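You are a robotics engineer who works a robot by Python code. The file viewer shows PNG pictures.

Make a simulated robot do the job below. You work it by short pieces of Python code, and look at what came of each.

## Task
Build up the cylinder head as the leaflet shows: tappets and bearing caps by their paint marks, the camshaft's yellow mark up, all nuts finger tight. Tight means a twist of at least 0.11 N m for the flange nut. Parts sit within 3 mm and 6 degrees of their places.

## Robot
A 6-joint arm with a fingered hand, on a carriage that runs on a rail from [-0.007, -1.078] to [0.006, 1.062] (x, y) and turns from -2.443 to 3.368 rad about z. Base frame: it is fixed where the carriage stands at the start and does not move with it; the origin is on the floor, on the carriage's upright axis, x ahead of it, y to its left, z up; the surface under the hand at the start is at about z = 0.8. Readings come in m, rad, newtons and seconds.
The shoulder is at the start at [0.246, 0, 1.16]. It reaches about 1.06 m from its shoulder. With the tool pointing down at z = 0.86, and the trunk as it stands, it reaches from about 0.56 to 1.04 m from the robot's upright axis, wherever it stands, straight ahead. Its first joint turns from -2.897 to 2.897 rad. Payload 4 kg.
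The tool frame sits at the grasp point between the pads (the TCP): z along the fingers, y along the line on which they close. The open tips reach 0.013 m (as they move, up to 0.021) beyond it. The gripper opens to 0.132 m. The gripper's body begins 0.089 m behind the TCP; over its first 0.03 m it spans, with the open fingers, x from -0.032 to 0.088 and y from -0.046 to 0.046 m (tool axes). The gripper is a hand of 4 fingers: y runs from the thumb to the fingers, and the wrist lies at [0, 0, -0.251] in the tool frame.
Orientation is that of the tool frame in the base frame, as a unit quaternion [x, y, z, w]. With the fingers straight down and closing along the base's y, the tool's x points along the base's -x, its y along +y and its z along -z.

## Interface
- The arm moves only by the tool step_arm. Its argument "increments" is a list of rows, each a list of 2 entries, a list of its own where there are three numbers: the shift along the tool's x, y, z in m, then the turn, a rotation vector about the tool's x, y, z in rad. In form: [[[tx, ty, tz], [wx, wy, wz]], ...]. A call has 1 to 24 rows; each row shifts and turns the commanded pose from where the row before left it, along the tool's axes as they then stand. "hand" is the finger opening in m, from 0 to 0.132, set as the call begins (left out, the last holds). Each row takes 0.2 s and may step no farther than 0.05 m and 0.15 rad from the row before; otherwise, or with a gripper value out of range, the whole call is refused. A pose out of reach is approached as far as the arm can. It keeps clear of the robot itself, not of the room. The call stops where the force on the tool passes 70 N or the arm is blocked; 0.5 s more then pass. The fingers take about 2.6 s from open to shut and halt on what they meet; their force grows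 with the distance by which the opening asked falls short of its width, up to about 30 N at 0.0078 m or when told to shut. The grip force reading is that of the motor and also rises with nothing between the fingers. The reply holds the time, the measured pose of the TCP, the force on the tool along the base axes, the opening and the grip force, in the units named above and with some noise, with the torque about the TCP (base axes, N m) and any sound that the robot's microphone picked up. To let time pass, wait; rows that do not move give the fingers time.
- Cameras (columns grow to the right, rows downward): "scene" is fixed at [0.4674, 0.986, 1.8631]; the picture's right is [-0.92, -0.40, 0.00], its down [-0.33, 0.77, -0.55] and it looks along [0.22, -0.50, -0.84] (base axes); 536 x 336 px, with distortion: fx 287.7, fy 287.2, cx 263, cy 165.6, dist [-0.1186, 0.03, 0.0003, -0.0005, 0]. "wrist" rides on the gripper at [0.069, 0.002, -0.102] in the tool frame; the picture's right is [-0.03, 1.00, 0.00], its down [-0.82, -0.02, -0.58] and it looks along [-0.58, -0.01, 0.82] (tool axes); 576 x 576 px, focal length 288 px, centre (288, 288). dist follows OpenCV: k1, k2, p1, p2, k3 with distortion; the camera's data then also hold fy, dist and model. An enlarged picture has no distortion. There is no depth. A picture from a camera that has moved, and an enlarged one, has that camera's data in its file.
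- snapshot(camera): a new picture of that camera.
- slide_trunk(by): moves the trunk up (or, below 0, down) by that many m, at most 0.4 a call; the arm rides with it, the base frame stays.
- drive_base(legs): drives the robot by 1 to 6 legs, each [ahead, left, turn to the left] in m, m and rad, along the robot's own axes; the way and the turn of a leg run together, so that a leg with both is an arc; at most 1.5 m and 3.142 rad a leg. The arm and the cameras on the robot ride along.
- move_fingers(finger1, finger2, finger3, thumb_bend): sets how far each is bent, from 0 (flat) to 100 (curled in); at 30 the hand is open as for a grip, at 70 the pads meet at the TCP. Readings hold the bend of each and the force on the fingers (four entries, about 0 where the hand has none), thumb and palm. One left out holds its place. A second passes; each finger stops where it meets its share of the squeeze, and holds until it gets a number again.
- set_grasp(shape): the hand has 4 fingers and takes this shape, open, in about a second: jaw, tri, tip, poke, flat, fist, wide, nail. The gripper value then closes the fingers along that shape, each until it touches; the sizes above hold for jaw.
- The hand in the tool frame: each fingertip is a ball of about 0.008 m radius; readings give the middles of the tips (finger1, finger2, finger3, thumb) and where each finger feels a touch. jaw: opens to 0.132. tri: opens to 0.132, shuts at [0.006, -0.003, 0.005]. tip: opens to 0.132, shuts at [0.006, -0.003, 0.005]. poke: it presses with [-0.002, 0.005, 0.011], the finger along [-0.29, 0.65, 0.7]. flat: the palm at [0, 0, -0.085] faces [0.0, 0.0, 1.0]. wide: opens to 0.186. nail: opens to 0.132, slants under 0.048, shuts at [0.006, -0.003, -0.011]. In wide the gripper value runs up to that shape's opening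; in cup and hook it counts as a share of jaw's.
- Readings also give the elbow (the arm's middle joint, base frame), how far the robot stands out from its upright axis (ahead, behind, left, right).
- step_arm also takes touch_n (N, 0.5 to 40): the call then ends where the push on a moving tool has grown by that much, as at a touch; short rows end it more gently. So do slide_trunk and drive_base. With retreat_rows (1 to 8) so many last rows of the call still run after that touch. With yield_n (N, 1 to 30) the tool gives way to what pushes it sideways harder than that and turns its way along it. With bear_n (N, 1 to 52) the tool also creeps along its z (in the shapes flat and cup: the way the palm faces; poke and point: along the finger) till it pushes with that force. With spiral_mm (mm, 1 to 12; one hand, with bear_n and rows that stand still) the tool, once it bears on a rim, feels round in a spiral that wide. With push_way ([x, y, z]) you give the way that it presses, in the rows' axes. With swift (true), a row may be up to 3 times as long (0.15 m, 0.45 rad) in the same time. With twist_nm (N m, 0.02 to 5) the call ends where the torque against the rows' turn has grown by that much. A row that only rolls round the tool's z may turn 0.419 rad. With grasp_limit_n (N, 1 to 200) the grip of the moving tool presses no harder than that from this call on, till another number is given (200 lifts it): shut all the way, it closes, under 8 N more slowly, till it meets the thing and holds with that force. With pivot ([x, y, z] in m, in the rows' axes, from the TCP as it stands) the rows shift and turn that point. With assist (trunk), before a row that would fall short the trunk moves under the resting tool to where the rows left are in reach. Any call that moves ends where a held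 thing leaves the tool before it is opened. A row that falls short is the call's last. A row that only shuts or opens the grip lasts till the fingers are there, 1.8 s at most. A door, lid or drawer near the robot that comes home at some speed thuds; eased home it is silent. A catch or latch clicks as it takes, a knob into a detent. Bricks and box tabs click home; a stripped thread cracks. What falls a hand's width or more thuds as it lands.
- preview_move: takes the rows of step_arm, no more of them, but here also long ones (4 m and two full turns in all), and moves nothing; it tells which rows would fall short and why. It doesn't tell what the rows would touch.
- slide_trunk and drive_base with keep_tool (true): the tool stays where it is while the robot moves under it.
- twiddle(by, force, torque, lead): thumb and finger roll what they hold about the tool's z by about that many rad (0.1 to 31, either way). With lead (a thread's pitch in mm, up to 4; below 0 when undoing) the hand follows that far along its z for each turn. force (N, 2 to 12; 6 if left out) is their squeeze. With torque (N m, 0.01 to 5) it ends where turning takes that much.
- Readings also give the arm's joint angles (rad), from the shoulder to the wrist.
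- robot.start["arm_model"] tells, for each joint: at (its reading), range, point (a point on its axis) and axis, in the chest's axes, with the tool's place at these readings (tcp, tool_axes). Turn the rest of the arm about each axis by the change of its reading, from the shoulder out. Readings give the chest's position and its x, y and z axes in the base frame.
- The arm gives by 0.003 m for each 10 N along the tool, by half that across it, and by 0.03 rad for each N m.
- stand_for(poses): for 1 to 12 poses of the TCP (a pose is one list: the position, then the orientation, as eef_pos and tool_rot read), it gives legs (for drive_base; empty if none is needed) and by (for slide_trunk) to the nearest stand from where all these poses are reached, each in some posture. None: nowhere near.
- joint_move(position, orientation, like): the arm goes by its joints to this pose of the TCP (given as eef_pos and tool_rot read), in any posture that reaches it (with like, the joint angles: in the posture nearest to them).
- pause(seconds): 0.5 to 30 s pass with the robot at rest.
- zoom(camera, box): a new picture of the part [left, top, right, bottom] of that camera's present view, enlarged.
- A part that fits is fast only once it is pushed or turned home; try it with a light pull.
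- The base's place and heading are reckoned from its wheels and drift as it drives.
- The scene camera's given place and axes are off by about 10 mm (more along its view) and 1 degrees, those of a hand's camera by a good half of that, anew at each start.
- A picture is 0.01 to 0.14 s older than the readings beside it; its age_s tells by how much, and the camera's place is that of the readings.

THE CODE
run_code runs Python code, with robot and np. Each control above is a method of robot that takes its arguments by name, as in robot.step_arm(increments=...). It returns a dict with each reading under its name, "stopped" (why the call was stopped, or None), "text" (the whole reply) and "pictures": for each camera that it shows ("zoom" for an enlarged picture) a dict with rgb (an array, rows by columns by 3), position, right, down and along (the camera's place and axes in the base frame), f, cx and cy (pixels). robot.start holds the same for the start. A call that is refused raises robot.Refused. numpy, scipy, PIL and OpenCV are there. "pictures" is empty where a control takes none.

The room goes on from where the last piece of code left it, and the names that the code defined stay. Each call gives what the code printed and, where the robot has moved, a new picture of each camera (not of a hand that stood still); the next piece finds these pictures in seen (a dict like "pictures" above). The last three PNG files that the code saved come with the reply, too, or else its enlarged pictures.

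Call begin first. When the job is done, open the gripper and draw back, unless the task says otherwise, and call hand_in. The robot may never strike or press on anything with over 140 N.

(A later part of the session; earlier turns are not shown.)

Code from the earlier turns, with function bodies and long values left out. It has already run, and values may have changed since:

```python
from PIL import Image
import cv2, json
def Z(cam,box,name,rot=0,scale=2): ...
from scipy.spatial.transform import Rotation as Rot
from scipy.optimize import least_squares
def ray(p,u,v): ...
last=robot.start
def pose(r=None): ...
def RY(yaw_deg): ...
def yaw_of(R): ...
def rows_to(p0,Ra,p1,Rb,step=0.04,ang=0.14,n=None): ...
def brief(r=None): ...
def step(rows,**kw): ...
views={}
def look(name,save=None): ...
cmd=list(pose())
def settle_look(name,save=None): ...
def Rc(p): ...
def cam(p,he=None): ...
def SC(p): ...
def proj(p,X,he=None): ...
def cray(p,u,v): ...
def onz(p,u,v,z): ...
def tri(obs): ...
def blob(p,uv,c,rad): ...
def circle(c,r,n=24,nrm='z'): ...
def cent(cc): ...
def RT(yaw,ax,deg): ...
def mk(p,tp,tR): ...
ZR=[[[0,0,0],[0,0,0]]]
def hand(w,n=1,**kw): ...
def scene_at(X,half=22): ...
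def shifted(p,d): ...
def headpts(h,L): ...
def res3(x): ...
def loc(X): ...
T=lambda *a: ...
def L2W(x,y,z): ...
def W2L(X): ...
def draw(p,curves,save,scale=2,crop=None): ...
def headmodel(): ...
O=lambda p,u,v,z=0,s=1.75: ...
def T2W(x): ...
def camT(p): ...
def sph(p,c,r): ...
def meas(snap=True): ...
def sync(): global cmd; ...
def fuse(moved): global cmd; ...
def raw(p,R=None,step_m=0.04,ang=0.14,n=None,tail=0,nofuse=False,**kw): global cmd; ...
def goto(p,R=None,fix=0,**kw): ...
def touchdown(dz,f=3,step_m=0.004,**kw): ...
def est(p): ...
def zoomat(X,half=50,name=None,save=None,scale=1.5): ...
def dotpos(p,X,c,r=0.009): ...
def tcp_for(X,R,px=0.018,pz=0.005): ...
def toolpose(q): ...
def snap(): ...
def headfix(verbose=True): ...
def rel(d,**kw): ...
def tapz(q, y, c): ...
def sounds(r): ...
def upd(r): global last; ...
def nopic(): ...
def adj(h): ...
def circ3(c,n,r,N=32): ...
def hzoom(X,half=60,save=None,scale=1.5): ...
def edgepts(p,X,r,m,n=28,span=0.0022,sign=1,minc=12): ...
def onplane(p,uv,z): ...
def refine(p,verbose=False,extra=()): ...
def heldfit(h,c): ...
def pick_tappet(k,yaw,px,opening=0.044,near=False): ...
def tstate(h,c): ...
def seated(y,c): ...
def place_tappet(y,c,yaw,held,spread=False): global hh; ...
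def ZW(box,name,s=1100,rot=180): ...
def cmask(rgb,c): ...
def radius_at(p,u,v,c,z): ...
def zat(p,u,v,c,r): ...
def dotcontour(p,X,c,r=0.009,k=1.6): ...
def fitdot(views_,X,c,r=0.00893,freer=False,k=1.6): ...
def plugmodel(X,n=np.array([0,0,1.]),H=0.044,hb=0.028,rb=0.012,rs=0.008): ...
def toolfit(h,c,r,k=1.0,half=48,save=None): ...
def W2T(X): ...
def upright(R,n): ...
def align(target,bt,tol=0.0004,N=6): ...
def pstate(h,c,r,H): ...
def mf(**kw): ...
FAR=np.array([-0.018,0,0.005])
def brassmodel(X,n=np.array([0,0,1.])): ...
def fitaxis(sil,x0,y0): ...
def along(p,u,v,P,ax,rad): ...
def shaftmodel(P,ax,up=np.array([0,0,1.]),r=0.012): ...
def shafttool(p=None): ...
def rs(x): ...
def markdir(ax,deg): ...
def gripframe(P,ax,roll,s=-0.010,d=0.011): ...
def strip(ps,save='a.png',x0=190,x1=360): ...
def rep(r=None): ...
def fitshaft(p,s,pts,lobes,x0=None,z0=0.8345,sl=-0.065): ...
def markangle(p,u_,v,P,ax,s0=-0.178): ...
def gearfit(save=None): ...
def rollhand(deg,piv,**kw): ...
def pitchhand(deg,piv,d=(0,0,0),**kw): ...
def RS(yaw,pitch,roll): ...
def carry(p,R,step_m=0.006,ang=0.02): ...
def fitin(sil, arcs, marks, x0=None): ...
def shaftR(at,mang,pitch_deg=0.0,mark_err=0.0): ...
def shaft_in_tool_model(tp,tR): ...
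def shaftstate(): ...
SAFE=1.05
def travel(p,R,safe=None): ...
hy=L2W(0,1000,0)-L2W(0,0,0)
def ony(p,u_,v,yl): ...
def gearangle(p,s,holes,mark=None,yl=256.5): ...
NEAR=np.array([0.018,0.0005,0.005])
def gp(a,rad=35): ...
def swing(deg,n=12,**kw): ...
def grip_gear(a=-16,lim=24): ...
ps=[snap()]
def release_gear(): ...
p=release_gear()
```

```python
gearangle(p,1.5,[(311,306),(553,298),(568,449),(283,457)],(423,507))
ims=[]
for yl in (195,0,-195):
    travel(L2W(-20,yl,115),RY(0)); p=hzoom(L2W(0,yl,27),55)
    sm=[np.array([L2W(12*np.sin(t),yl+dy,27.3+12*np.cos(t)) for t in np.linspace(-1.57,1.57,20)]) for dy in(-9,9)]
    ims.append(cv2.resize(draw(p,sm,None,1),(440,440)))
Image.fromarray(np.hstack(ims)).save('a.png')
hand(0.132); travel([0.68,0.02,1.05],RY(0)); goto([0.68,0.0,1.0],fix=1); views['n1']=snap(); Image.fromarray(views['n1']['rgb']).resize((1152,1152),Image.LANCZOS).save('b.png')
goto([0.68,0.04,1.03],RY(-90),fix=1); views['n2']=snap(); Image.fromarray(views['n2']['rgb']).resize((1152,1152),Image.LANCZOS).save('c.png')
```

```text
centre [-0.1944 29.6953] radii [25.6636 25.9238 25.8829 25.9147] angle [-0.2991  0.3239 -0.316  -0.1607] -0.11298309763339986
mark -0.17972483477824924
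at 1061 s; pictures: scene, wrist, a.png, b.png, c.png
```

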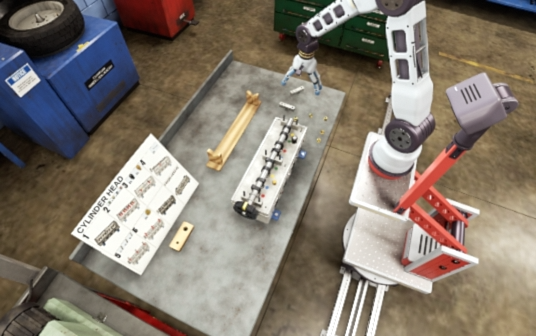

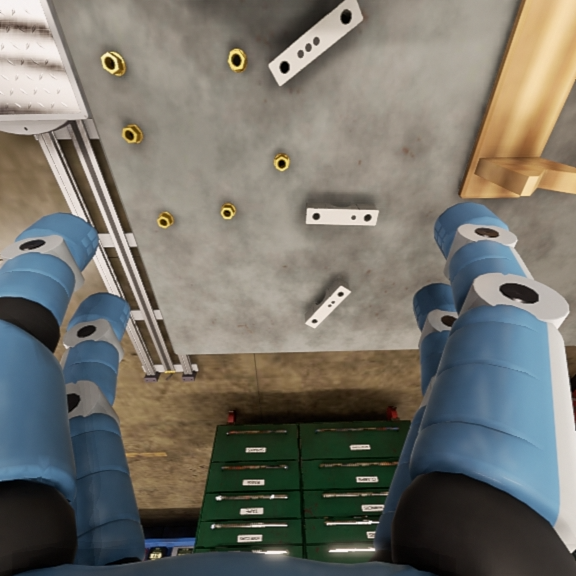

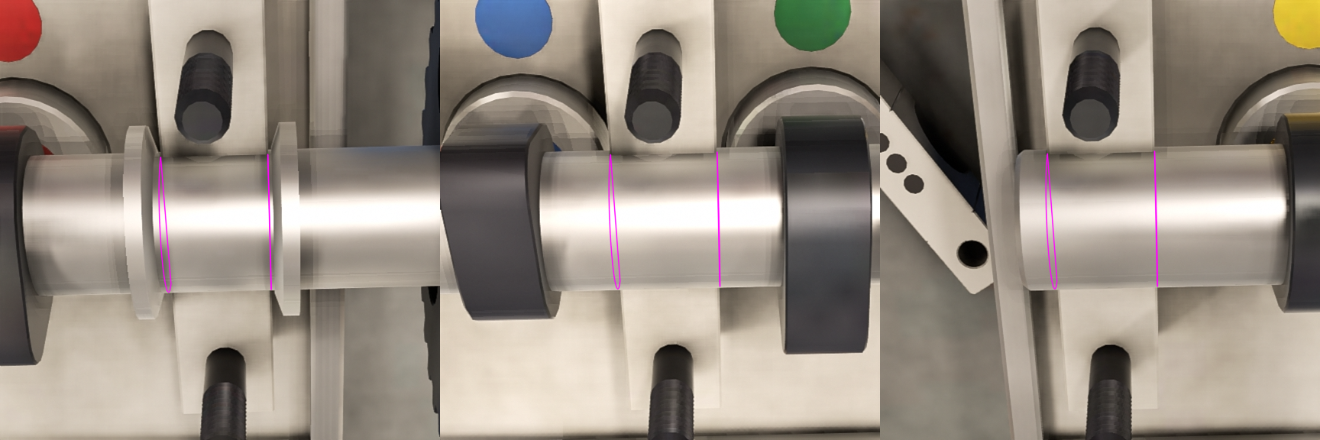

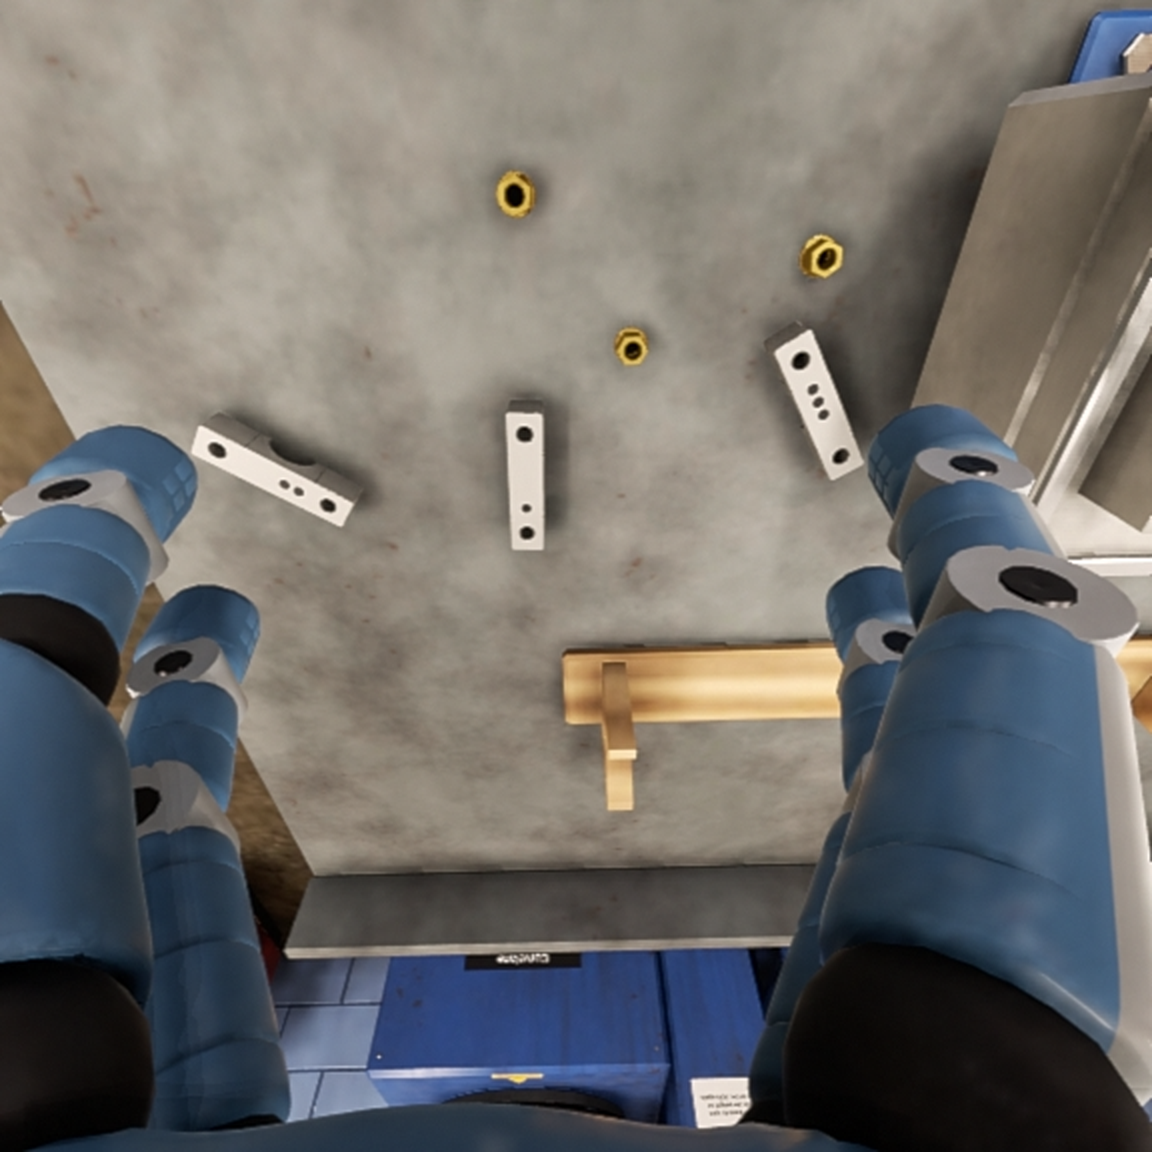

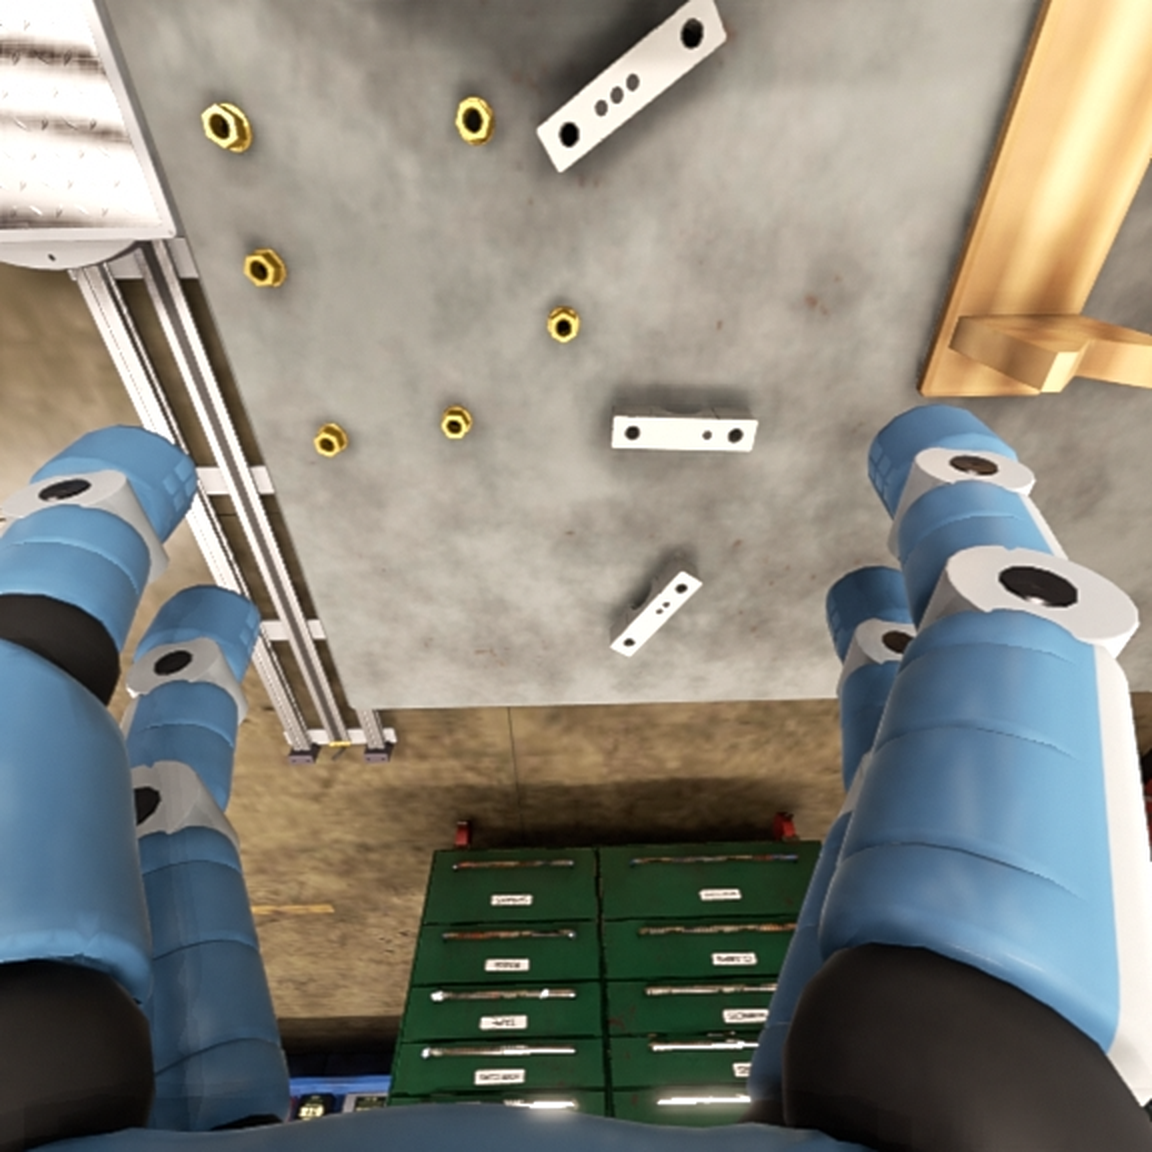

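```python
n1,n2=views['n1'],views['n2']
TT=lambda a,b: tri([(n1,a[0]/2,a[1]/2),(n2,b[0]/2,b[1]/2)])
caps={1:(TT((527,533),(735,435)),TT((524,434),(632,433))),2:(TT((328,506),(682,588)),TT((217,450),(629,642))),3:(TT((800,360),(569,134)),TT((841,456),(692,33)))}
for k,(a,b) in caps.items(): print(k,'dot hole',a,'other',b,np.linalg.norm(a-b),np.degrees(np.arctan2(*(a-b)[1::-1])))
nuts=[TT((515,194),(456,424)),TT((823,258),(474,120)),TT((632,350),(563,327))]
zt=np.mean([n_[2] for n_ in nuts]); nuts+=[onz(n2,u_/2,v/2,zt) for u_,v in[(328,441),(261,269),(221,127)]]
print(np.array(nuts))
c=(caps[1][0]+caps[1][1])/2
goto([c[0],c[1]+0.08,0.95],RY(-90)); goto([c[0],c[1]+0.07,0.87],RY(-90),fix=1)
zoomat(c-[0,0,0.008],80,'cp1','a.png',1.5); zoomat(nuts[2]-[0,0,0.008],48,'nt1','b.png',1.5);
```

```text
1 dot hole [ 0.78   -0.0182  0.8216] other [ 0.7224 -0.0155  0.8216] 0.05763196187393359 -2.7236700214490597
2 dot hole [ 0.7592 -0.1234  0.8222] other [ 0.7256 -0.1697  0.8228] 0.057206761360071405 53.97872592625743
3 dot hole [0.6912 0.1172 0.8186] other [0.7403 0.1479 0.8196] 0.057959455212267266 -148.0359242206954
[[ 0.6229 -0.0125  0.808 ]
 [ 0.6501  0.1233  0.8068]
 [ 0.686   0.0384  0.8113]
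 [ 0.5481 -0.0204  0.8087]
 [ 0.5394  0.0683  0.8087]
 [ 0.5406  0.1231  0.8087]]
at 1063 s; pictures: scene, wrist, a.png, b.png
```

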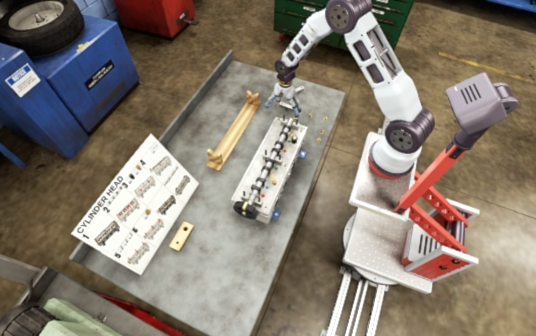

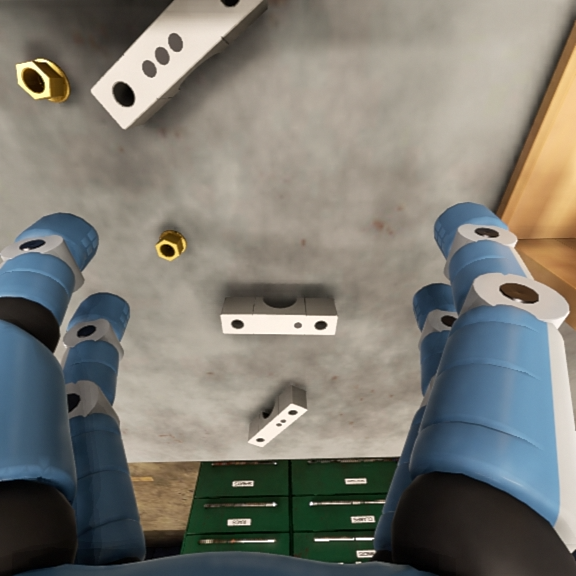

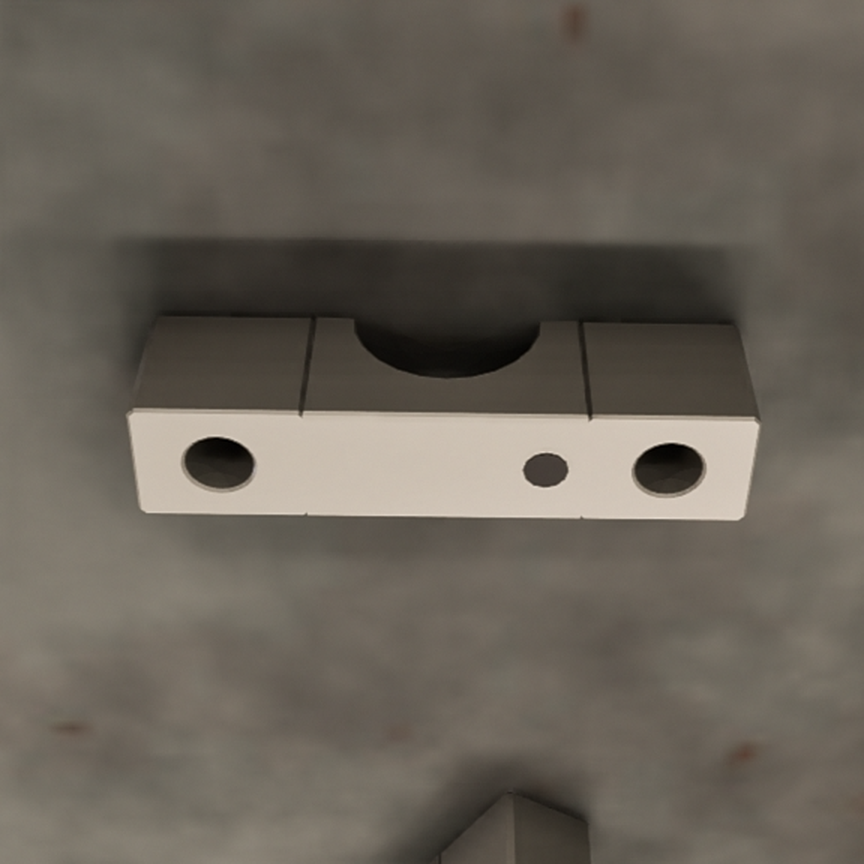

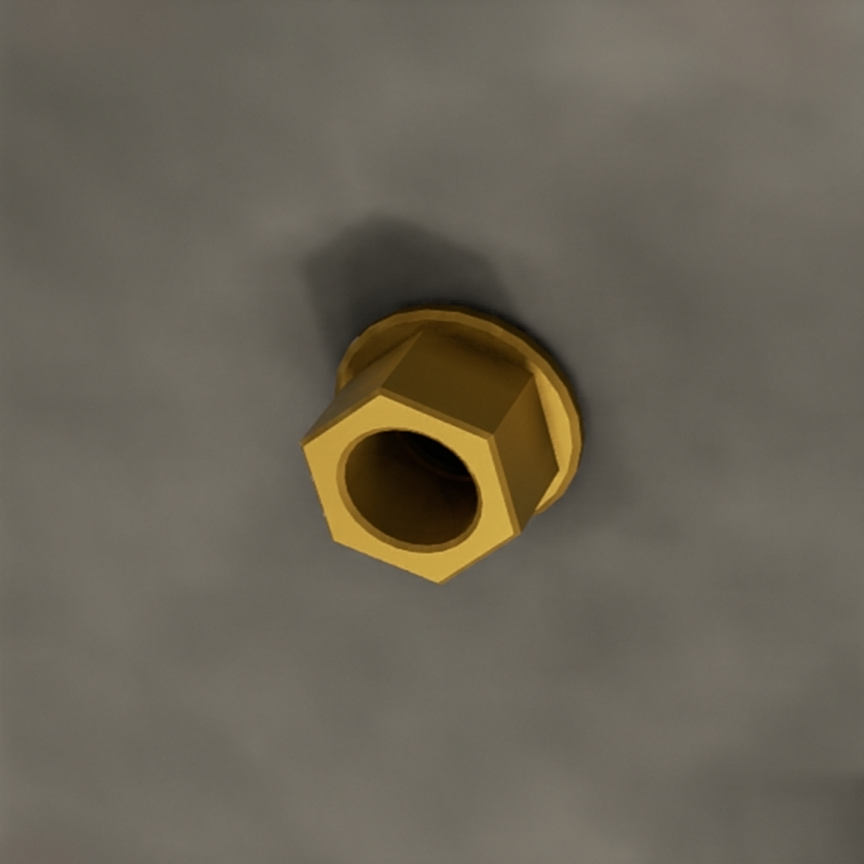

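```python
# finger joint places from the picture at opening 0.031
f1=camT(dict(cx=288,cy=288,f=287.7))
for uv in((378,228),(460,280),(158,239)):
    o,d=cray(f1,*uv); print((o+d*(0.029-o[0])/d[0]).round(4))
def capfit(p,c,yaw,RH=0.0047,verbose=True):
    m=cv2.GaussianBlur(cmask(p['rgb'],'K'),(0,0),0.6); x=np.r_[c,np.radians(yaw)]
    holes=lambda x:[x[:3]+s*0.029*np.array([np.cos(x[3]),np.sin(x[3]),0]) for s in(1,-1)]
    # coarse: dark blob nearest each predicted hole
    cs=[]
    for Hc in holes(x):
        uv,ar=cent(proj(p,circle(Hc,RH))); rad=int(np.sqrt(ar)*1.35); x0,y0=max(0,int(uv[0])-rad),max(0,int(uv[1])-rad); sub=m[y0:int(uv[1])+rad,x0:int(uv[0])+rad]
        th=(np.percentile(sub,93)+np.percentile(sub,15))/2; n_,lab,st,ce=cv2.connectedComponentsWithStats((sub>th).astype(np.uint8))
        k=min(range(1,n_),key=lambda k:abs(np.log(st[k,4]/ar))+np.linalg.norm(ce[k]+[x0,y0]-uv)/np.sqrt(ar)); cs.append(ce[k]+[x0,y0]+.5)
    x=least_squares(lambda x:np.concatenate([cent(proj(p,circle(Hc,RH)))[0]-c_ for Hc,c_ in zip(holes(x),cs)]),x,x_scale=[.001]*3+[.02]).x
    E=[edgepts(p,Hc,RH,m,span=0.0014,minc=40,n=40)[:,:2] for Hc in holes(x)]
    def rs(x): return np.concatenate([(np.linalg.norm(onplane(p,e,x[2])-Hc,axis=1)-x[4])*1000 for e,Hc in zip(E,holes(x))])
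    s=least_squares(rs,np.r_[x,RH],x_scale=[.001]*3+[.02,.001],loss='soft_l1',f_scale=0.1); x=s.x
    if verbose: print('cap',x[:3],'yaw %.2f r %.2f'%(np.degrees(x[3]),x[4]*1000),[len(e) for e in E],round(np.std(s.fun),3))
    return x[:3],np.degrees(x[3])
def capmodel(c,yaw):
    e1=np.array([np.cos(np.radians(yaw)),np.sin(np.radians(yaw)),0]);e2=np.cross([0,0,1],e1)
    return [np.array([c+a*e1*.04+b*e2*.009+[0,0,z] for a,b in((1,1),(1,-1),(-1,-1),(-1,1))]) for z in(0,-0.022)]+[circle(c+s*.029*e1,.0047) for s in(1,-1)]
c,yw=capfit(views['cp1'],(caps[1][0]+caps[1][1])/2,-2.7); Image.fromarray(draw(views['cp1'],capmodel(c,yw),None,1)[150:400]).save('b.png')
hand(0.036); R=RY(yw-180)
goto([c[0],c[1],0.93],RY(-90)); goto(c+[0,0,0.05],R); goto(c+[0,0,0.02],R,fix=1)
p=zoomat(c,110); c,yw=capfit(p,c,yw); draw(p,capmodel(c,yw),'a.png',1.25);
```

```text
[ 0.029   0.0368 -0.0154]
[ 0.029   0.0473 -0.0448]
[ 0.029  -0.0298 -0.0188]
cap [ 0.7529 -0.0177  0.8194] yaw -3.17 r 4.52 [40, 40] 0.057
cap [ 0.7529 -0.0182  0.8204] yaw -2.94 r 4.55 [40, 40] 0.094
at 1071 s; pictures: scene, wrist, b.png, a.png
```

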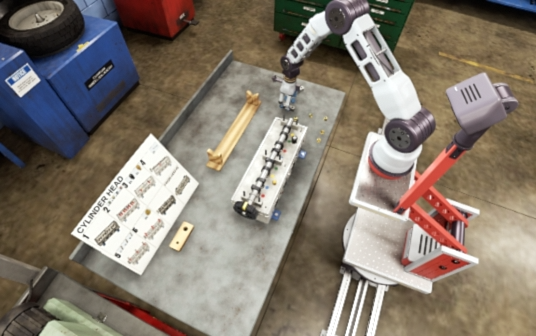

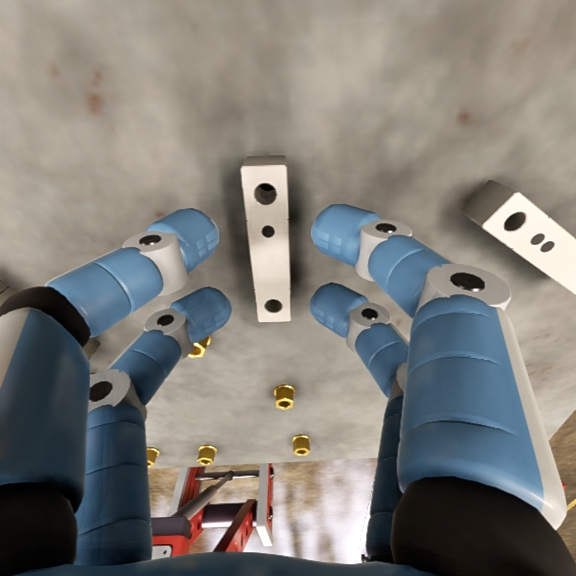

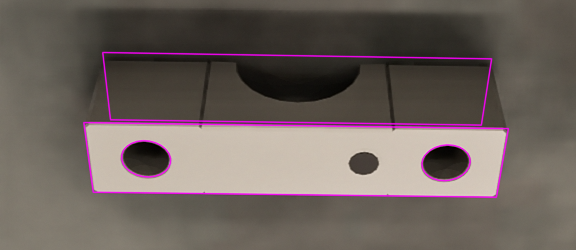

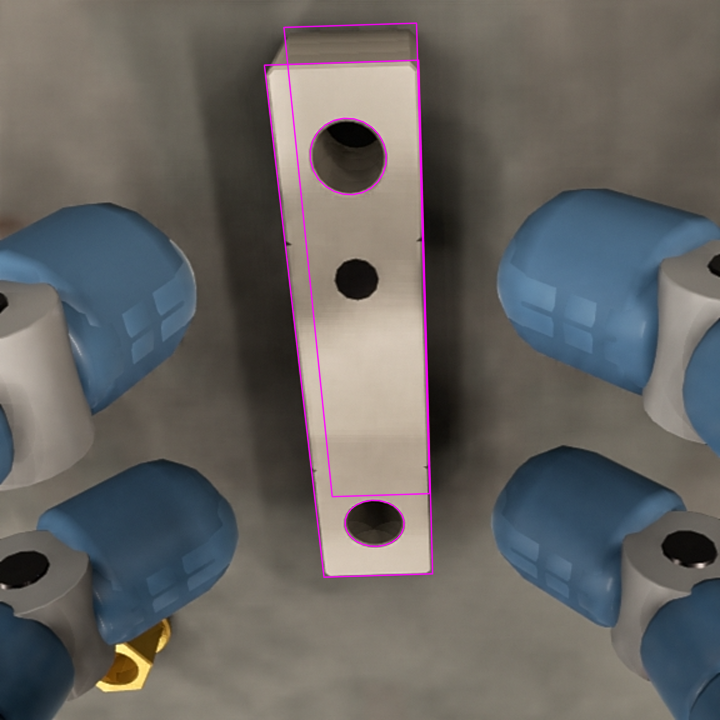

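```python
def cap_in_tool(ct,dirsign):
    c=T2W(ct); e=cmd[1].apply([dirsign,0,0]); p=zoomat(c,110); views['cap']=p; c,yw=capfit(p,c,np.degrees(np.arctan2(e[1],e[0])),verbose=False)
    e=np.array([np.cos(np.radians(yw)),np.sin(np.radians(yw)),0]); return W2T(c),cmd[1].inv().apply(e)
def grip_cap(c,yw,dirsign):
    R=RY(yw-180) if dirsign>0 else RY(yw)
    r=raw(c+[0,0,0.0005]-R.apply([0,0.0005,0]),R,step_m=0.005,touch_n=3); 
    if r['stopped']: print(r['stopped']); return None
    hand(0.008,grasp_limit_n=6); hand(0.008,3); hand(0.004,3,grasp_limit_n=14); rep()
    goto(cmd[0]+[0,0,0.03],step_m=0.006); ct,et=cap_in_tool(np.array([0,0.0005,0.0005]),dirsign); print('held',ct,et); rep(); return ct,et
def line_cap(yl,ct,et,dirsign,gap=0.004):
    base=-0.3 if dirsign>0 else -180.3
    e=RY(base).apply(et); R=RY(base+((179.7-np.degrees(np.arctan2(e[1],e[0]))+180)%360-180))
    top=L2W(0,yl,57.7+20)
    travel(top+[0,0,0.03]-R.apply(ct),R); goto(top+[0,0,gap+0.001]-R.apply(ct),R,step_m=0.008,touch_n=4)
    ct,et=cap_in_tool(ct,dirsign)
    for k in range(7):
        tp,tR,q=headfix(k==0); cw=tp+tR.apply(ct); e=tR.apply(et); dy=(179.7-np.degrees(np.arctan2(e[1],e[0]))+180)%360-180; err=top-cw
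        print(' cap at',W2L(cw),'yaw err %.2f'%dy)
        if (np.hypot(*err[:2])<0.0004 and abs(dy)<0.5) or k==6: break
        raw(cmd[0]+[err[0]*.6,err[1]*.6,0],Rot.from_euler('z',dy*0.7,degrees=True)*cmd[1],tail=1,nofuse=True)
    p=shifted(zoomat(cw,110),q.get('d',np.zeros(6)))
    draw(p,capmodel(cw,179.7-dy)[2:]+[(circle(L2W(x,yl,57.7),0.003),(0,255,0)) for x in(-29,29)],'a.png',1.25)
    return ct,et,-err[2]
ct,et=grip_cap(c,yw,1)
ct,et,gap=line_cap(195,ct,et,1)
```

```text
[0.752, -0.0173, 0.8193] [0.17, -0.45, 0.26] [0.02, 0.03, 0.02] [11.9, 12.1, 11.9, 0.0, 12.0] [(14.3, 4.6), (14.6, 5.6), (-13.1, 3.8), (-13.7, 4.7)] None
held [ 0.0004  0.0005 -0.001 ] [0.9999 0.0163 0.0011]
[0.7513, -0.0172, 0.8498] None [0.01, 0.02, 0.01] [11.9, 12.0, 11.9, 0.0, 12.1] [(14.3, 4.6), (14.6, 5.6), (-13.1, 3.8), (-13.7, 4.7)] None
dots [(5, 28), (6, 28), (7, 26)] [-0.1312 -0.3755  0.8583 -0.9644 -0.0643 -0.5876] 0.23470104497483046
 cap at [  0.1349 193.9676  83.1086] yaw err 0.27
 cap at [  0.8818 195.3191  82.4642] yaw err -0.03
 cap at [  0.8647 195.1077  82.4623] yaw err -0.01
 cap at [ -0.0453 194.7102  82.3486] yaw err -0.01
at 1087 s; pictures: scene, wrist, a.png
```

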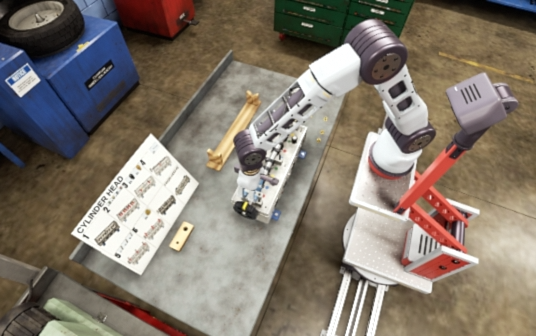

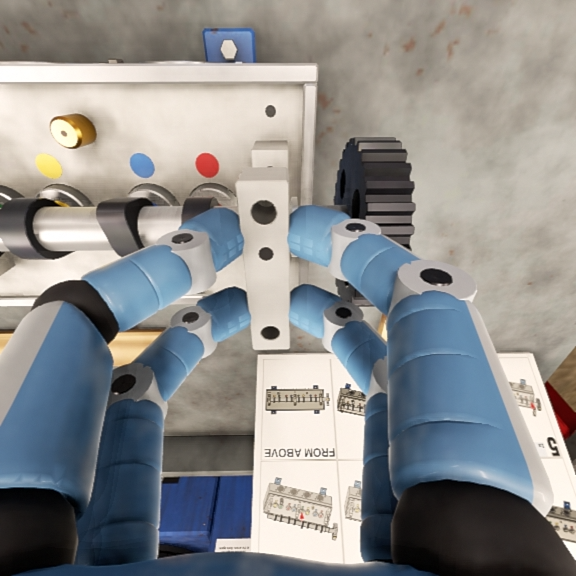

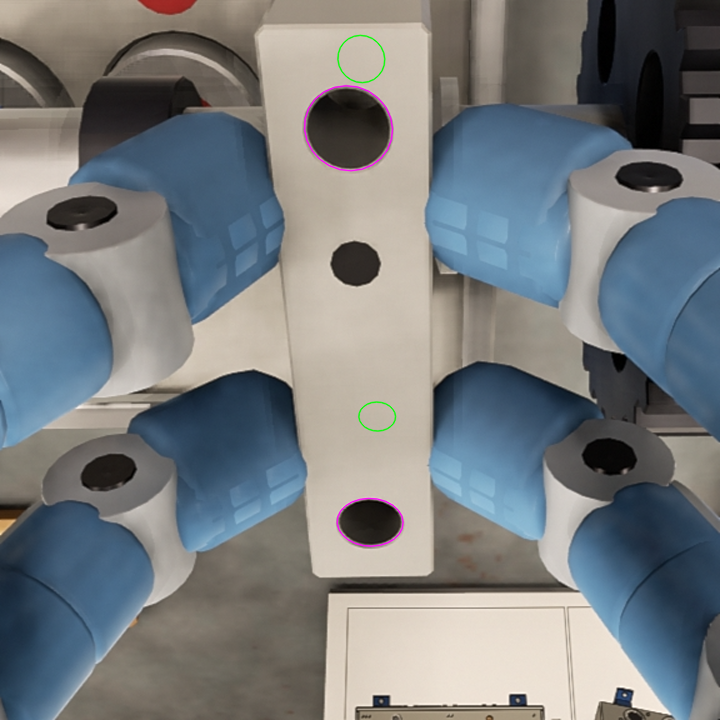

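```python
def cap_down(ct,et,dirsign,ztop,z0):
    z=z0
    for k in range(4):
        r=rel([0,0,(ztop-z)/1000],touch_n=3.5,step_m=0.0015,tail=1); rep()
        ct,et=cap_in_tool(ct,dirsign); tp,tR,q=headfix(False); cw=W2L(tp+tR.apply(ct)); print(' cap at',cw,ct,et); zo=z; z=cw[2]
        if z<ztop+1.5 or z>zo-1: break
    return ct,et,z
ct,et,z=cap_down(ct,et,1,60,77.7+gap*1000)
Image.fromarray(views['cap']['rgb']).save('a.png')
```

```text
[0.6729, 0.5823, 0.9796] None [0.03, -0.03, -0.01] [11.9, 12.2, 11.9, 0.0, 12.3] [(14.3, 4.6), (14.6, 5.6), (-13.1, 3.8), (-13.7, 4.7)] None
 cap at [ -0.1228 194.7618  60.3207] [ 0.0002  0.0004 -0.0004] [0.9998 0.0184 0.0005]
at 1090 s; pictures: scene, wrist, a.png
```

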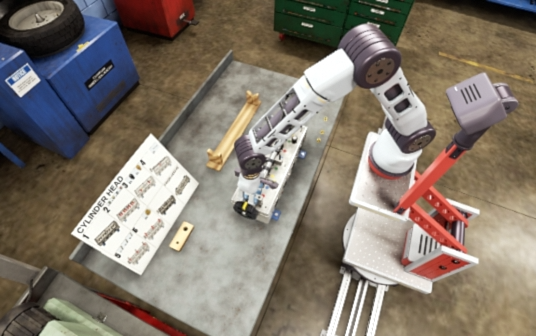

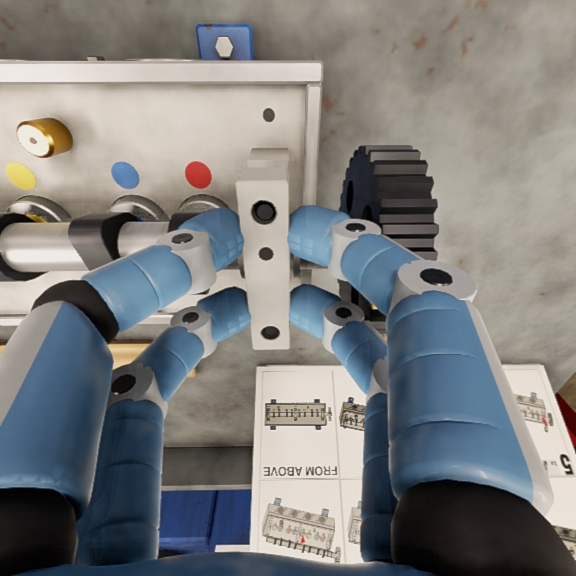

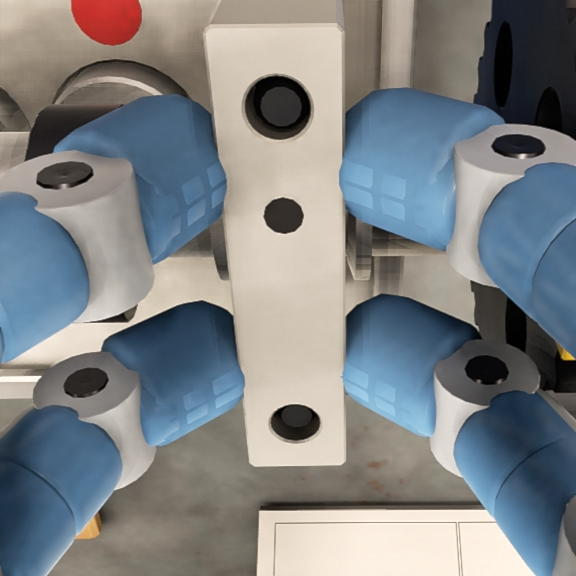

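```python
r=rel([0,0,-0.006],touch_n=3.5,step_m=0.001,tail=1); rep()
hand(0.024,4); rep(); sync(); goto(cmd[0]+[0,0,0.035],step_m=0.008)
def cap_check(yl,save='a.png'):
    c=L2W(0,yl,47.3); p=hzoom(c,100); m=cv2.GaussianBlur(cmask(p['rgb'],'K'),(0,0),0.6)
    Image.fromarray(draw(p,capmodel(c,179.7)[:1]+[(circle(L2W(x,yl,57.7),0.003),(0,255,0)) for x in(-29,29)],None,1.25)).save(save); return p
hand(0.06); goto(L2W(30,195,110),fix=1); p=cap_check(195)
z1=scene_at(L2W(0,195,40),14); Image.fromarray(z1['rgb']).save('c.png')
```

```text
[0.6731, 0.5832, 0.9761] None [0.07, 0.0, 0.01] [13.7, 17.8, 12.0, 0.0, 12.0] [(14.3, 4.6), (13.6, 5.5), (-15.5, 5.0), (-13.7, 4.7)] stopped in row 8: the force on the tool changed by as much as was asked; the commanded pose now lies on the row's line, as far along as the tool got
[0.6736, 0.5799, 0.9761] [0.24, -3.57, 0.28] [0.17, -0.03, -0.02] [3.6, 5.5, 0.0, 0.0, 0.1] [(18.7, 5.1), (17.2, 5.8), (-18.2, 3.9), (-18.2, 5.1)] None
at 1098 s; pictures: scene, wrist, a.png, c.png
```

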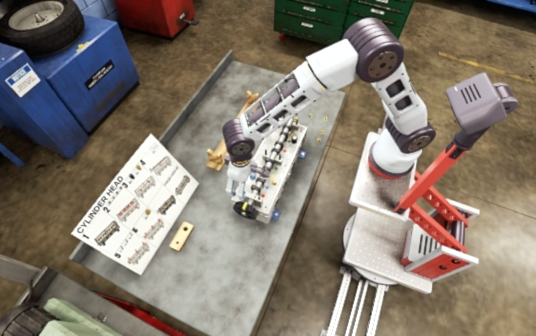

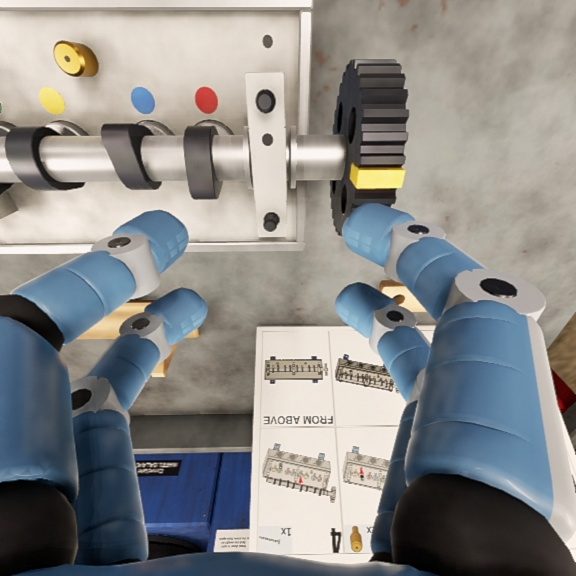

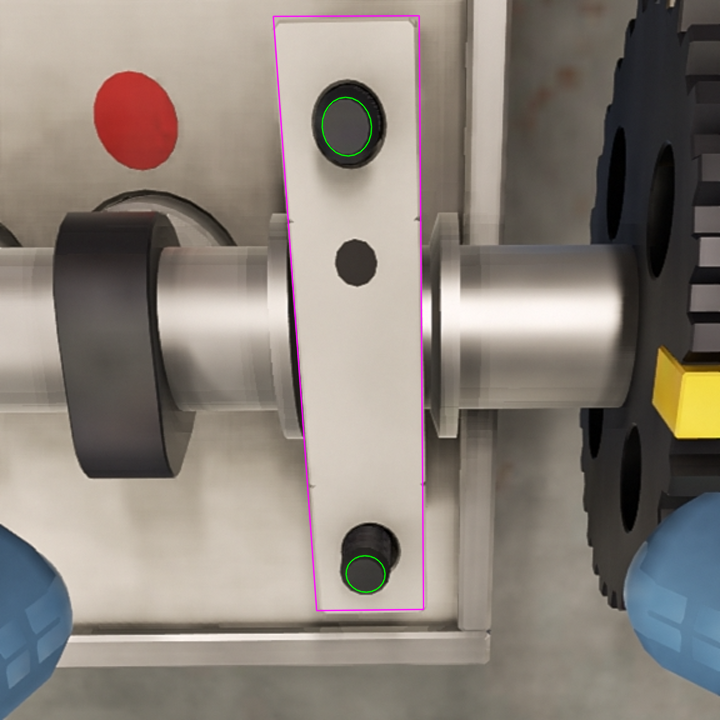

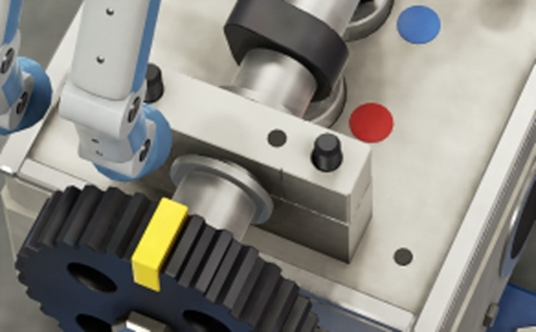

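```python
def approach_cap(c,yw,dirsign):
    R=RY(yw-180) if dirsign>0 else RY(yw); hand(0.036)
    travel(c+[0,0,0.06],R); goto(c+[0,0,0.03],R,fix=1)
    p=zoomat(c,110); c,yw=capfit(p,c,yw); R=RY(yw-180) if dirsign>0 else RY(yw)
    goto(c+[0,0,0.018],R); p=zoomat(c,110); c,yw=capfit(p,c,yw); Image.fromarray(draw(p,capmodel(c,yw),None,0.75)).save('b.png'); return c,yw
c=(caps[2][0]+caps[2][1])/2;c[2]=0.82
c,yw=approach_cap(c,54,1)
ct,et=grip_cap(c,yw,1)
ct,et,gap=line_cap(0,ct,et,1)
ct,et,z=cap_down(ct,et,1,58,77.7+gap*1000)
Image.fromarray(views['cap']['rgb']).save('a.png')
```

```text
cap [ 0.7441 -0.1495  0.8192] yaw 54.92 r 4.51 [40, 40] 0.045
cap [ 0.7437 -0.1493  0.82  ] yaw 55.01 r 4.51 [40, 40] 0.046
[0.7435, -0.1487, 0.8204] [0.27, -0.1, -0.17] [0.02, -0.03, -0.02] [10.7, 11.2, 11.5, 0.0, 10.3] [(14.3, 3.7), (14.3, 4.3), (-14.2, 4.2), (-15.0, 4.2)] None
held [ 0.001   0.0001 -0.0013] [ 0.9999 -0.0131  0.0003]
[0.7431, -0.1485, 0.8503] None [0.02, 0.0, 0.02] [10.7, 11.3, 11.6, 0.0, 10.4] [(14.3, 3.7), (14.3, 4.3), (-14.2, 4.2), (-15.0, 4.2)] None
dots [(1, 28), (2, 18), (3, 28), (4, 28), (5, 28), (6, 28)] [-0.037  -0.4947 -0.8303 -1.3771  0.2042 -1.003 ] 0.20578727445439607
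 cap at [ 0.4587 -0.8947 81.2989] yaw err 0.07
 cap at [ 0.2109  0.0423 81.3241] yaw err 0.07
[0.6726, 0.3873, 0.9775] None [0.01, 0.0, -0.04] [12.1, 10.8, 11.5, 0.0, 11.3] [(13.1, 4.4), (14.3, 4.3), (-14.2, 4.2), (-15.0, 4.2)] None
 cap at [ 0.0712 -0.2321 58.3519] [ 0.0004  0.0001 -0.0004] [ 0.9999 -0.0159 -0.0003]
at 1124 s; pictures: scene, wrist, b.png, a.png
```

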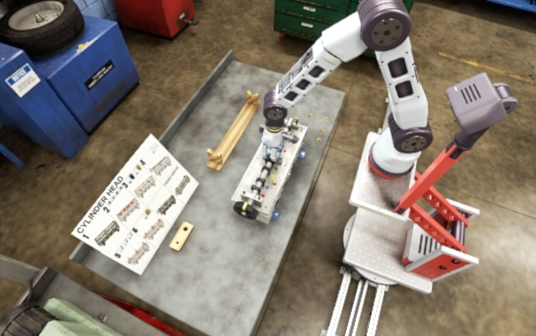

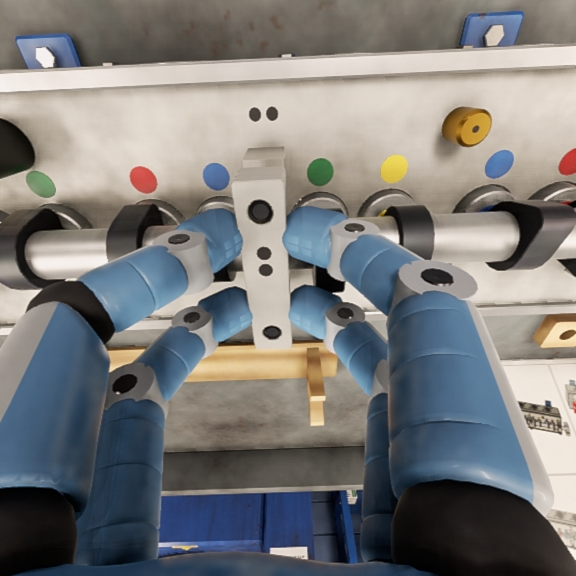

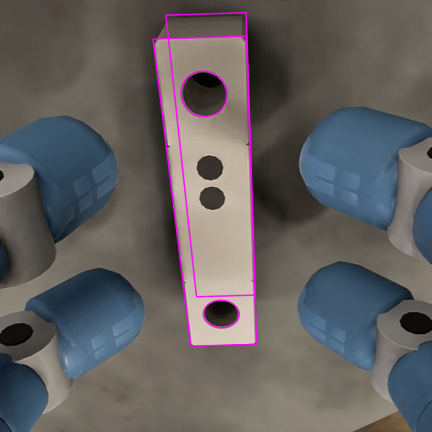

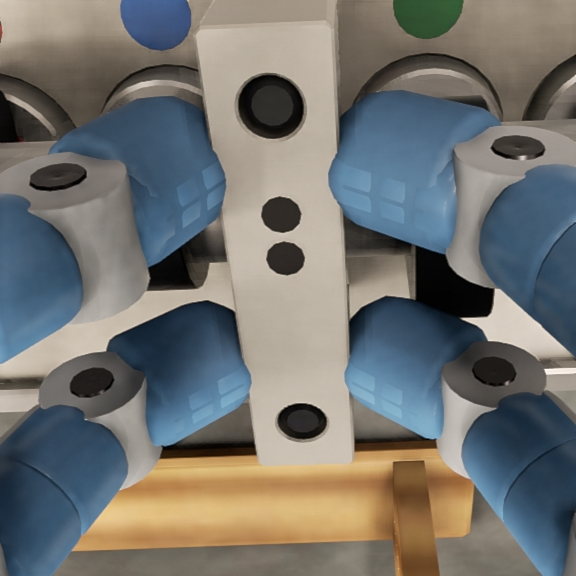

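```python
hand(0.024,4); rep(); sync(); goto(cmd[0]+[0,0,0.035],step_m=0.008)
hand(0.06); goto(L2W(30,0,110),fix=1); p=cap_check(0)
c=(caps[3][0]+caps[3][1])/2;c[2]=0.82
hand(0.098); R=RS(122,-8,0)
travel(c+[0.03,-0.05,0.2],RY(-180)); goto(c+[0.012,-0.02,0.14],RY(-238)); goto(c+[0,0,0.1]-R.apply(FAR),R,fix=1)
p=zoomat(c,110); c,yw=capfit(p,c,-148); print(last['joint angles'])
corner=L2W(72.5,-220,0); print(corner)
Image.fromarray(draw(p,capmodel(c,yw),None,1)).save('b.png')
```

```text
[0.6733, 0.3879, 0.9777] [-0.55, 1.67, 0.85] [0.0, 0.02, -0.02] [0.1, 0.3, 0.0, 0.1, 3.4] [(16.8, 3.8), (16.3, 3.2), (-16.9, 5.1), (-17.7, 3.4)] None
cap [0.7151 0.1319 0.8188] yaw -148.20 r 4.47 [40, 40] 0.066
[0.302, 0.654, 0.0, 1.941, 0.157, 0.658, 2.15]
[0.7446 0.1676 0.9195]
at 1141 s; pictures: scene, wrist, a.png, b.png
```

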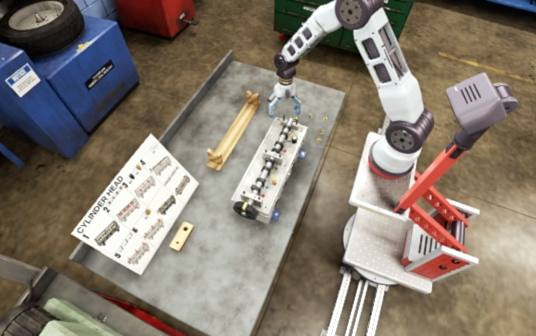

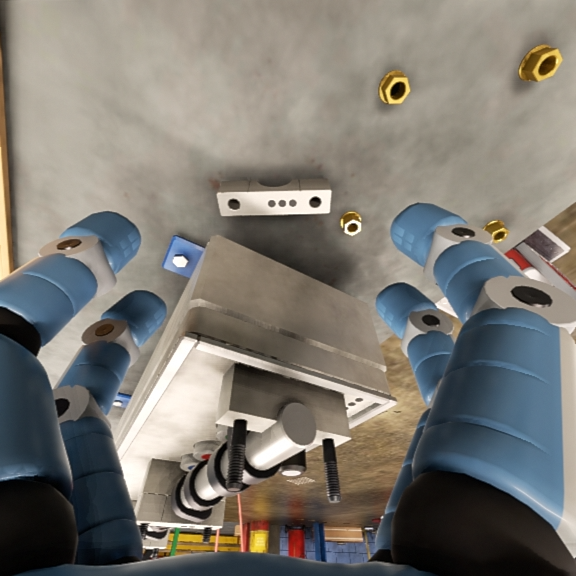

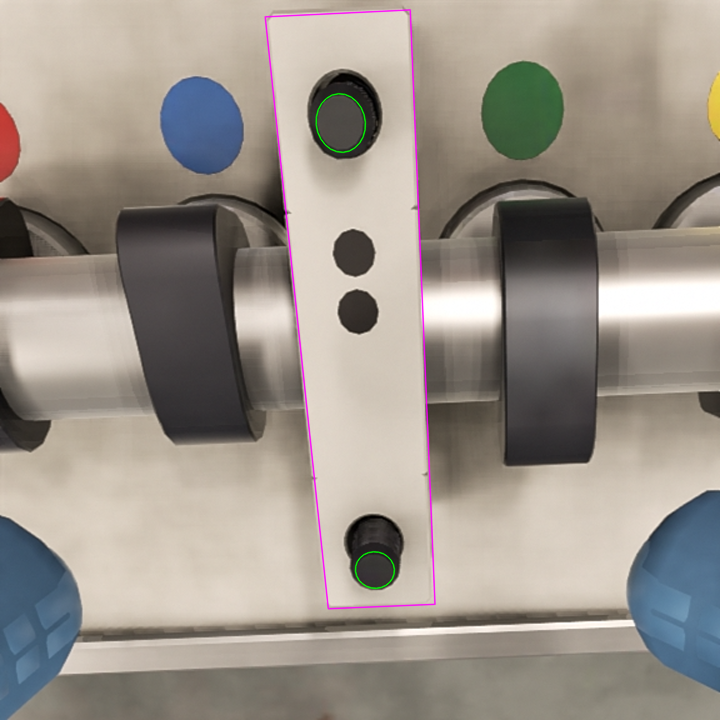

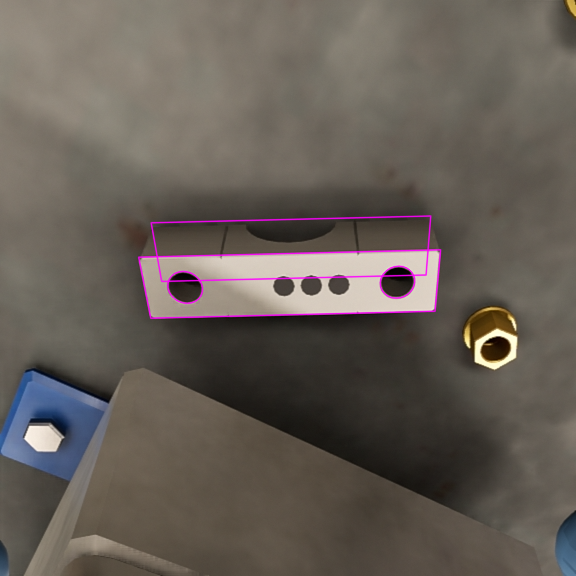

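```python
import inspect
print(cmd[0], cmd[1].as_quat(), c, yw)
```

```text
[0.7255 0.1165 0.9225] [-0.8726  0.4834  0.0611  0.0345] [0.7151 0.1319 0.8188] -148.2031587843544
at 1141 s; pictures: none, as the robot has not moved
```

```python
p=snap()
Image.fromarray(draw(p,capmodel(c,yw),None,1.5)).save('a.png')
R=cmd[1]
print(yaw_of(R), R.as_matrix())
far=cmd[0]+R.apply([-0.018,0,0.005]); near=cmd[0]+R.apply([0.018,0,0.005]); print(far,near)
print(last.keys())
print({k:last[k] for k in last if k not in('text','pictures')})
scene_at(c,60)
```

```text
122.03384033663929 [[ 0.5252 -0.8478 -0.0733]
 [-0.8394 -0.5303  0.1193]
 [-0.14   -0.0012 -0.9902]]
[0.7157 0.1322 0.9201] [0.7346 0.102  0.9151]
dict_keys(['stopped', 'text', 'time', 'eef_pos', 'tool_rot', 'wrist_force', 'torque', 'width', 'grasp_force', 'shape', 'bend', 'finger forces', 'fingertips', 'joint angles', 'elbow', "joints allow a turn about the tool's z of", 'trunk travel left (down, up)', 'robot x, y, heading', 'stands out', 'chest position', 'chest axes', 'pictures'])
{'stopped': None, 'time': 1140.7, 'eef_pos': [0.725, 0.1165, 0.9227], 'tool_rot': [0.873, -0.483, -0.061, -0.036], 'wrist_force': [0.1, 0.4, -0.8], 'torque': [-0.01, 0.01, 0.01], 'width': 0.0976, 'grasp_force': 0.1, 'shape': 'jaw', 'bend': [40.0, 40.0, 41.0, 41.0], 'finger forces': [0.1, 0.0, 0.0, 0.0, 0.0, 0.0], 'fingertips': [[0.0186, 0.0564, 0.0054], [-0.0178, 0.0569, 0.0049], [-0.0172, -0.0567, 0.0053], [0.0192, -0.0575, 0.0053]], 'joint angles': [0.302, 0.654, 0.0, 1.941, 0.157, 0.658, 2.15], 'elbow': [0.5246, 0.1555, 1.4736], "joints allow a turn about the tool's z of": [0.873, -5.061], 'trunk travel left (down, up)': [-0.476, 0.152], 'robot x, y, heading': [0.0006, 0.2423, -0.002], 'stands out': [0.806, 0.3, 1.052, 1.549], 'chest position':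 [0.248, 0.2406, 1.1605], 'chest axes': [[1.0, 0.0, 0.0], [0.0, 1.0, 0.0001], [0.0, -0.0001, 1.0]]}
at 1141 s; pictures: a.png
```

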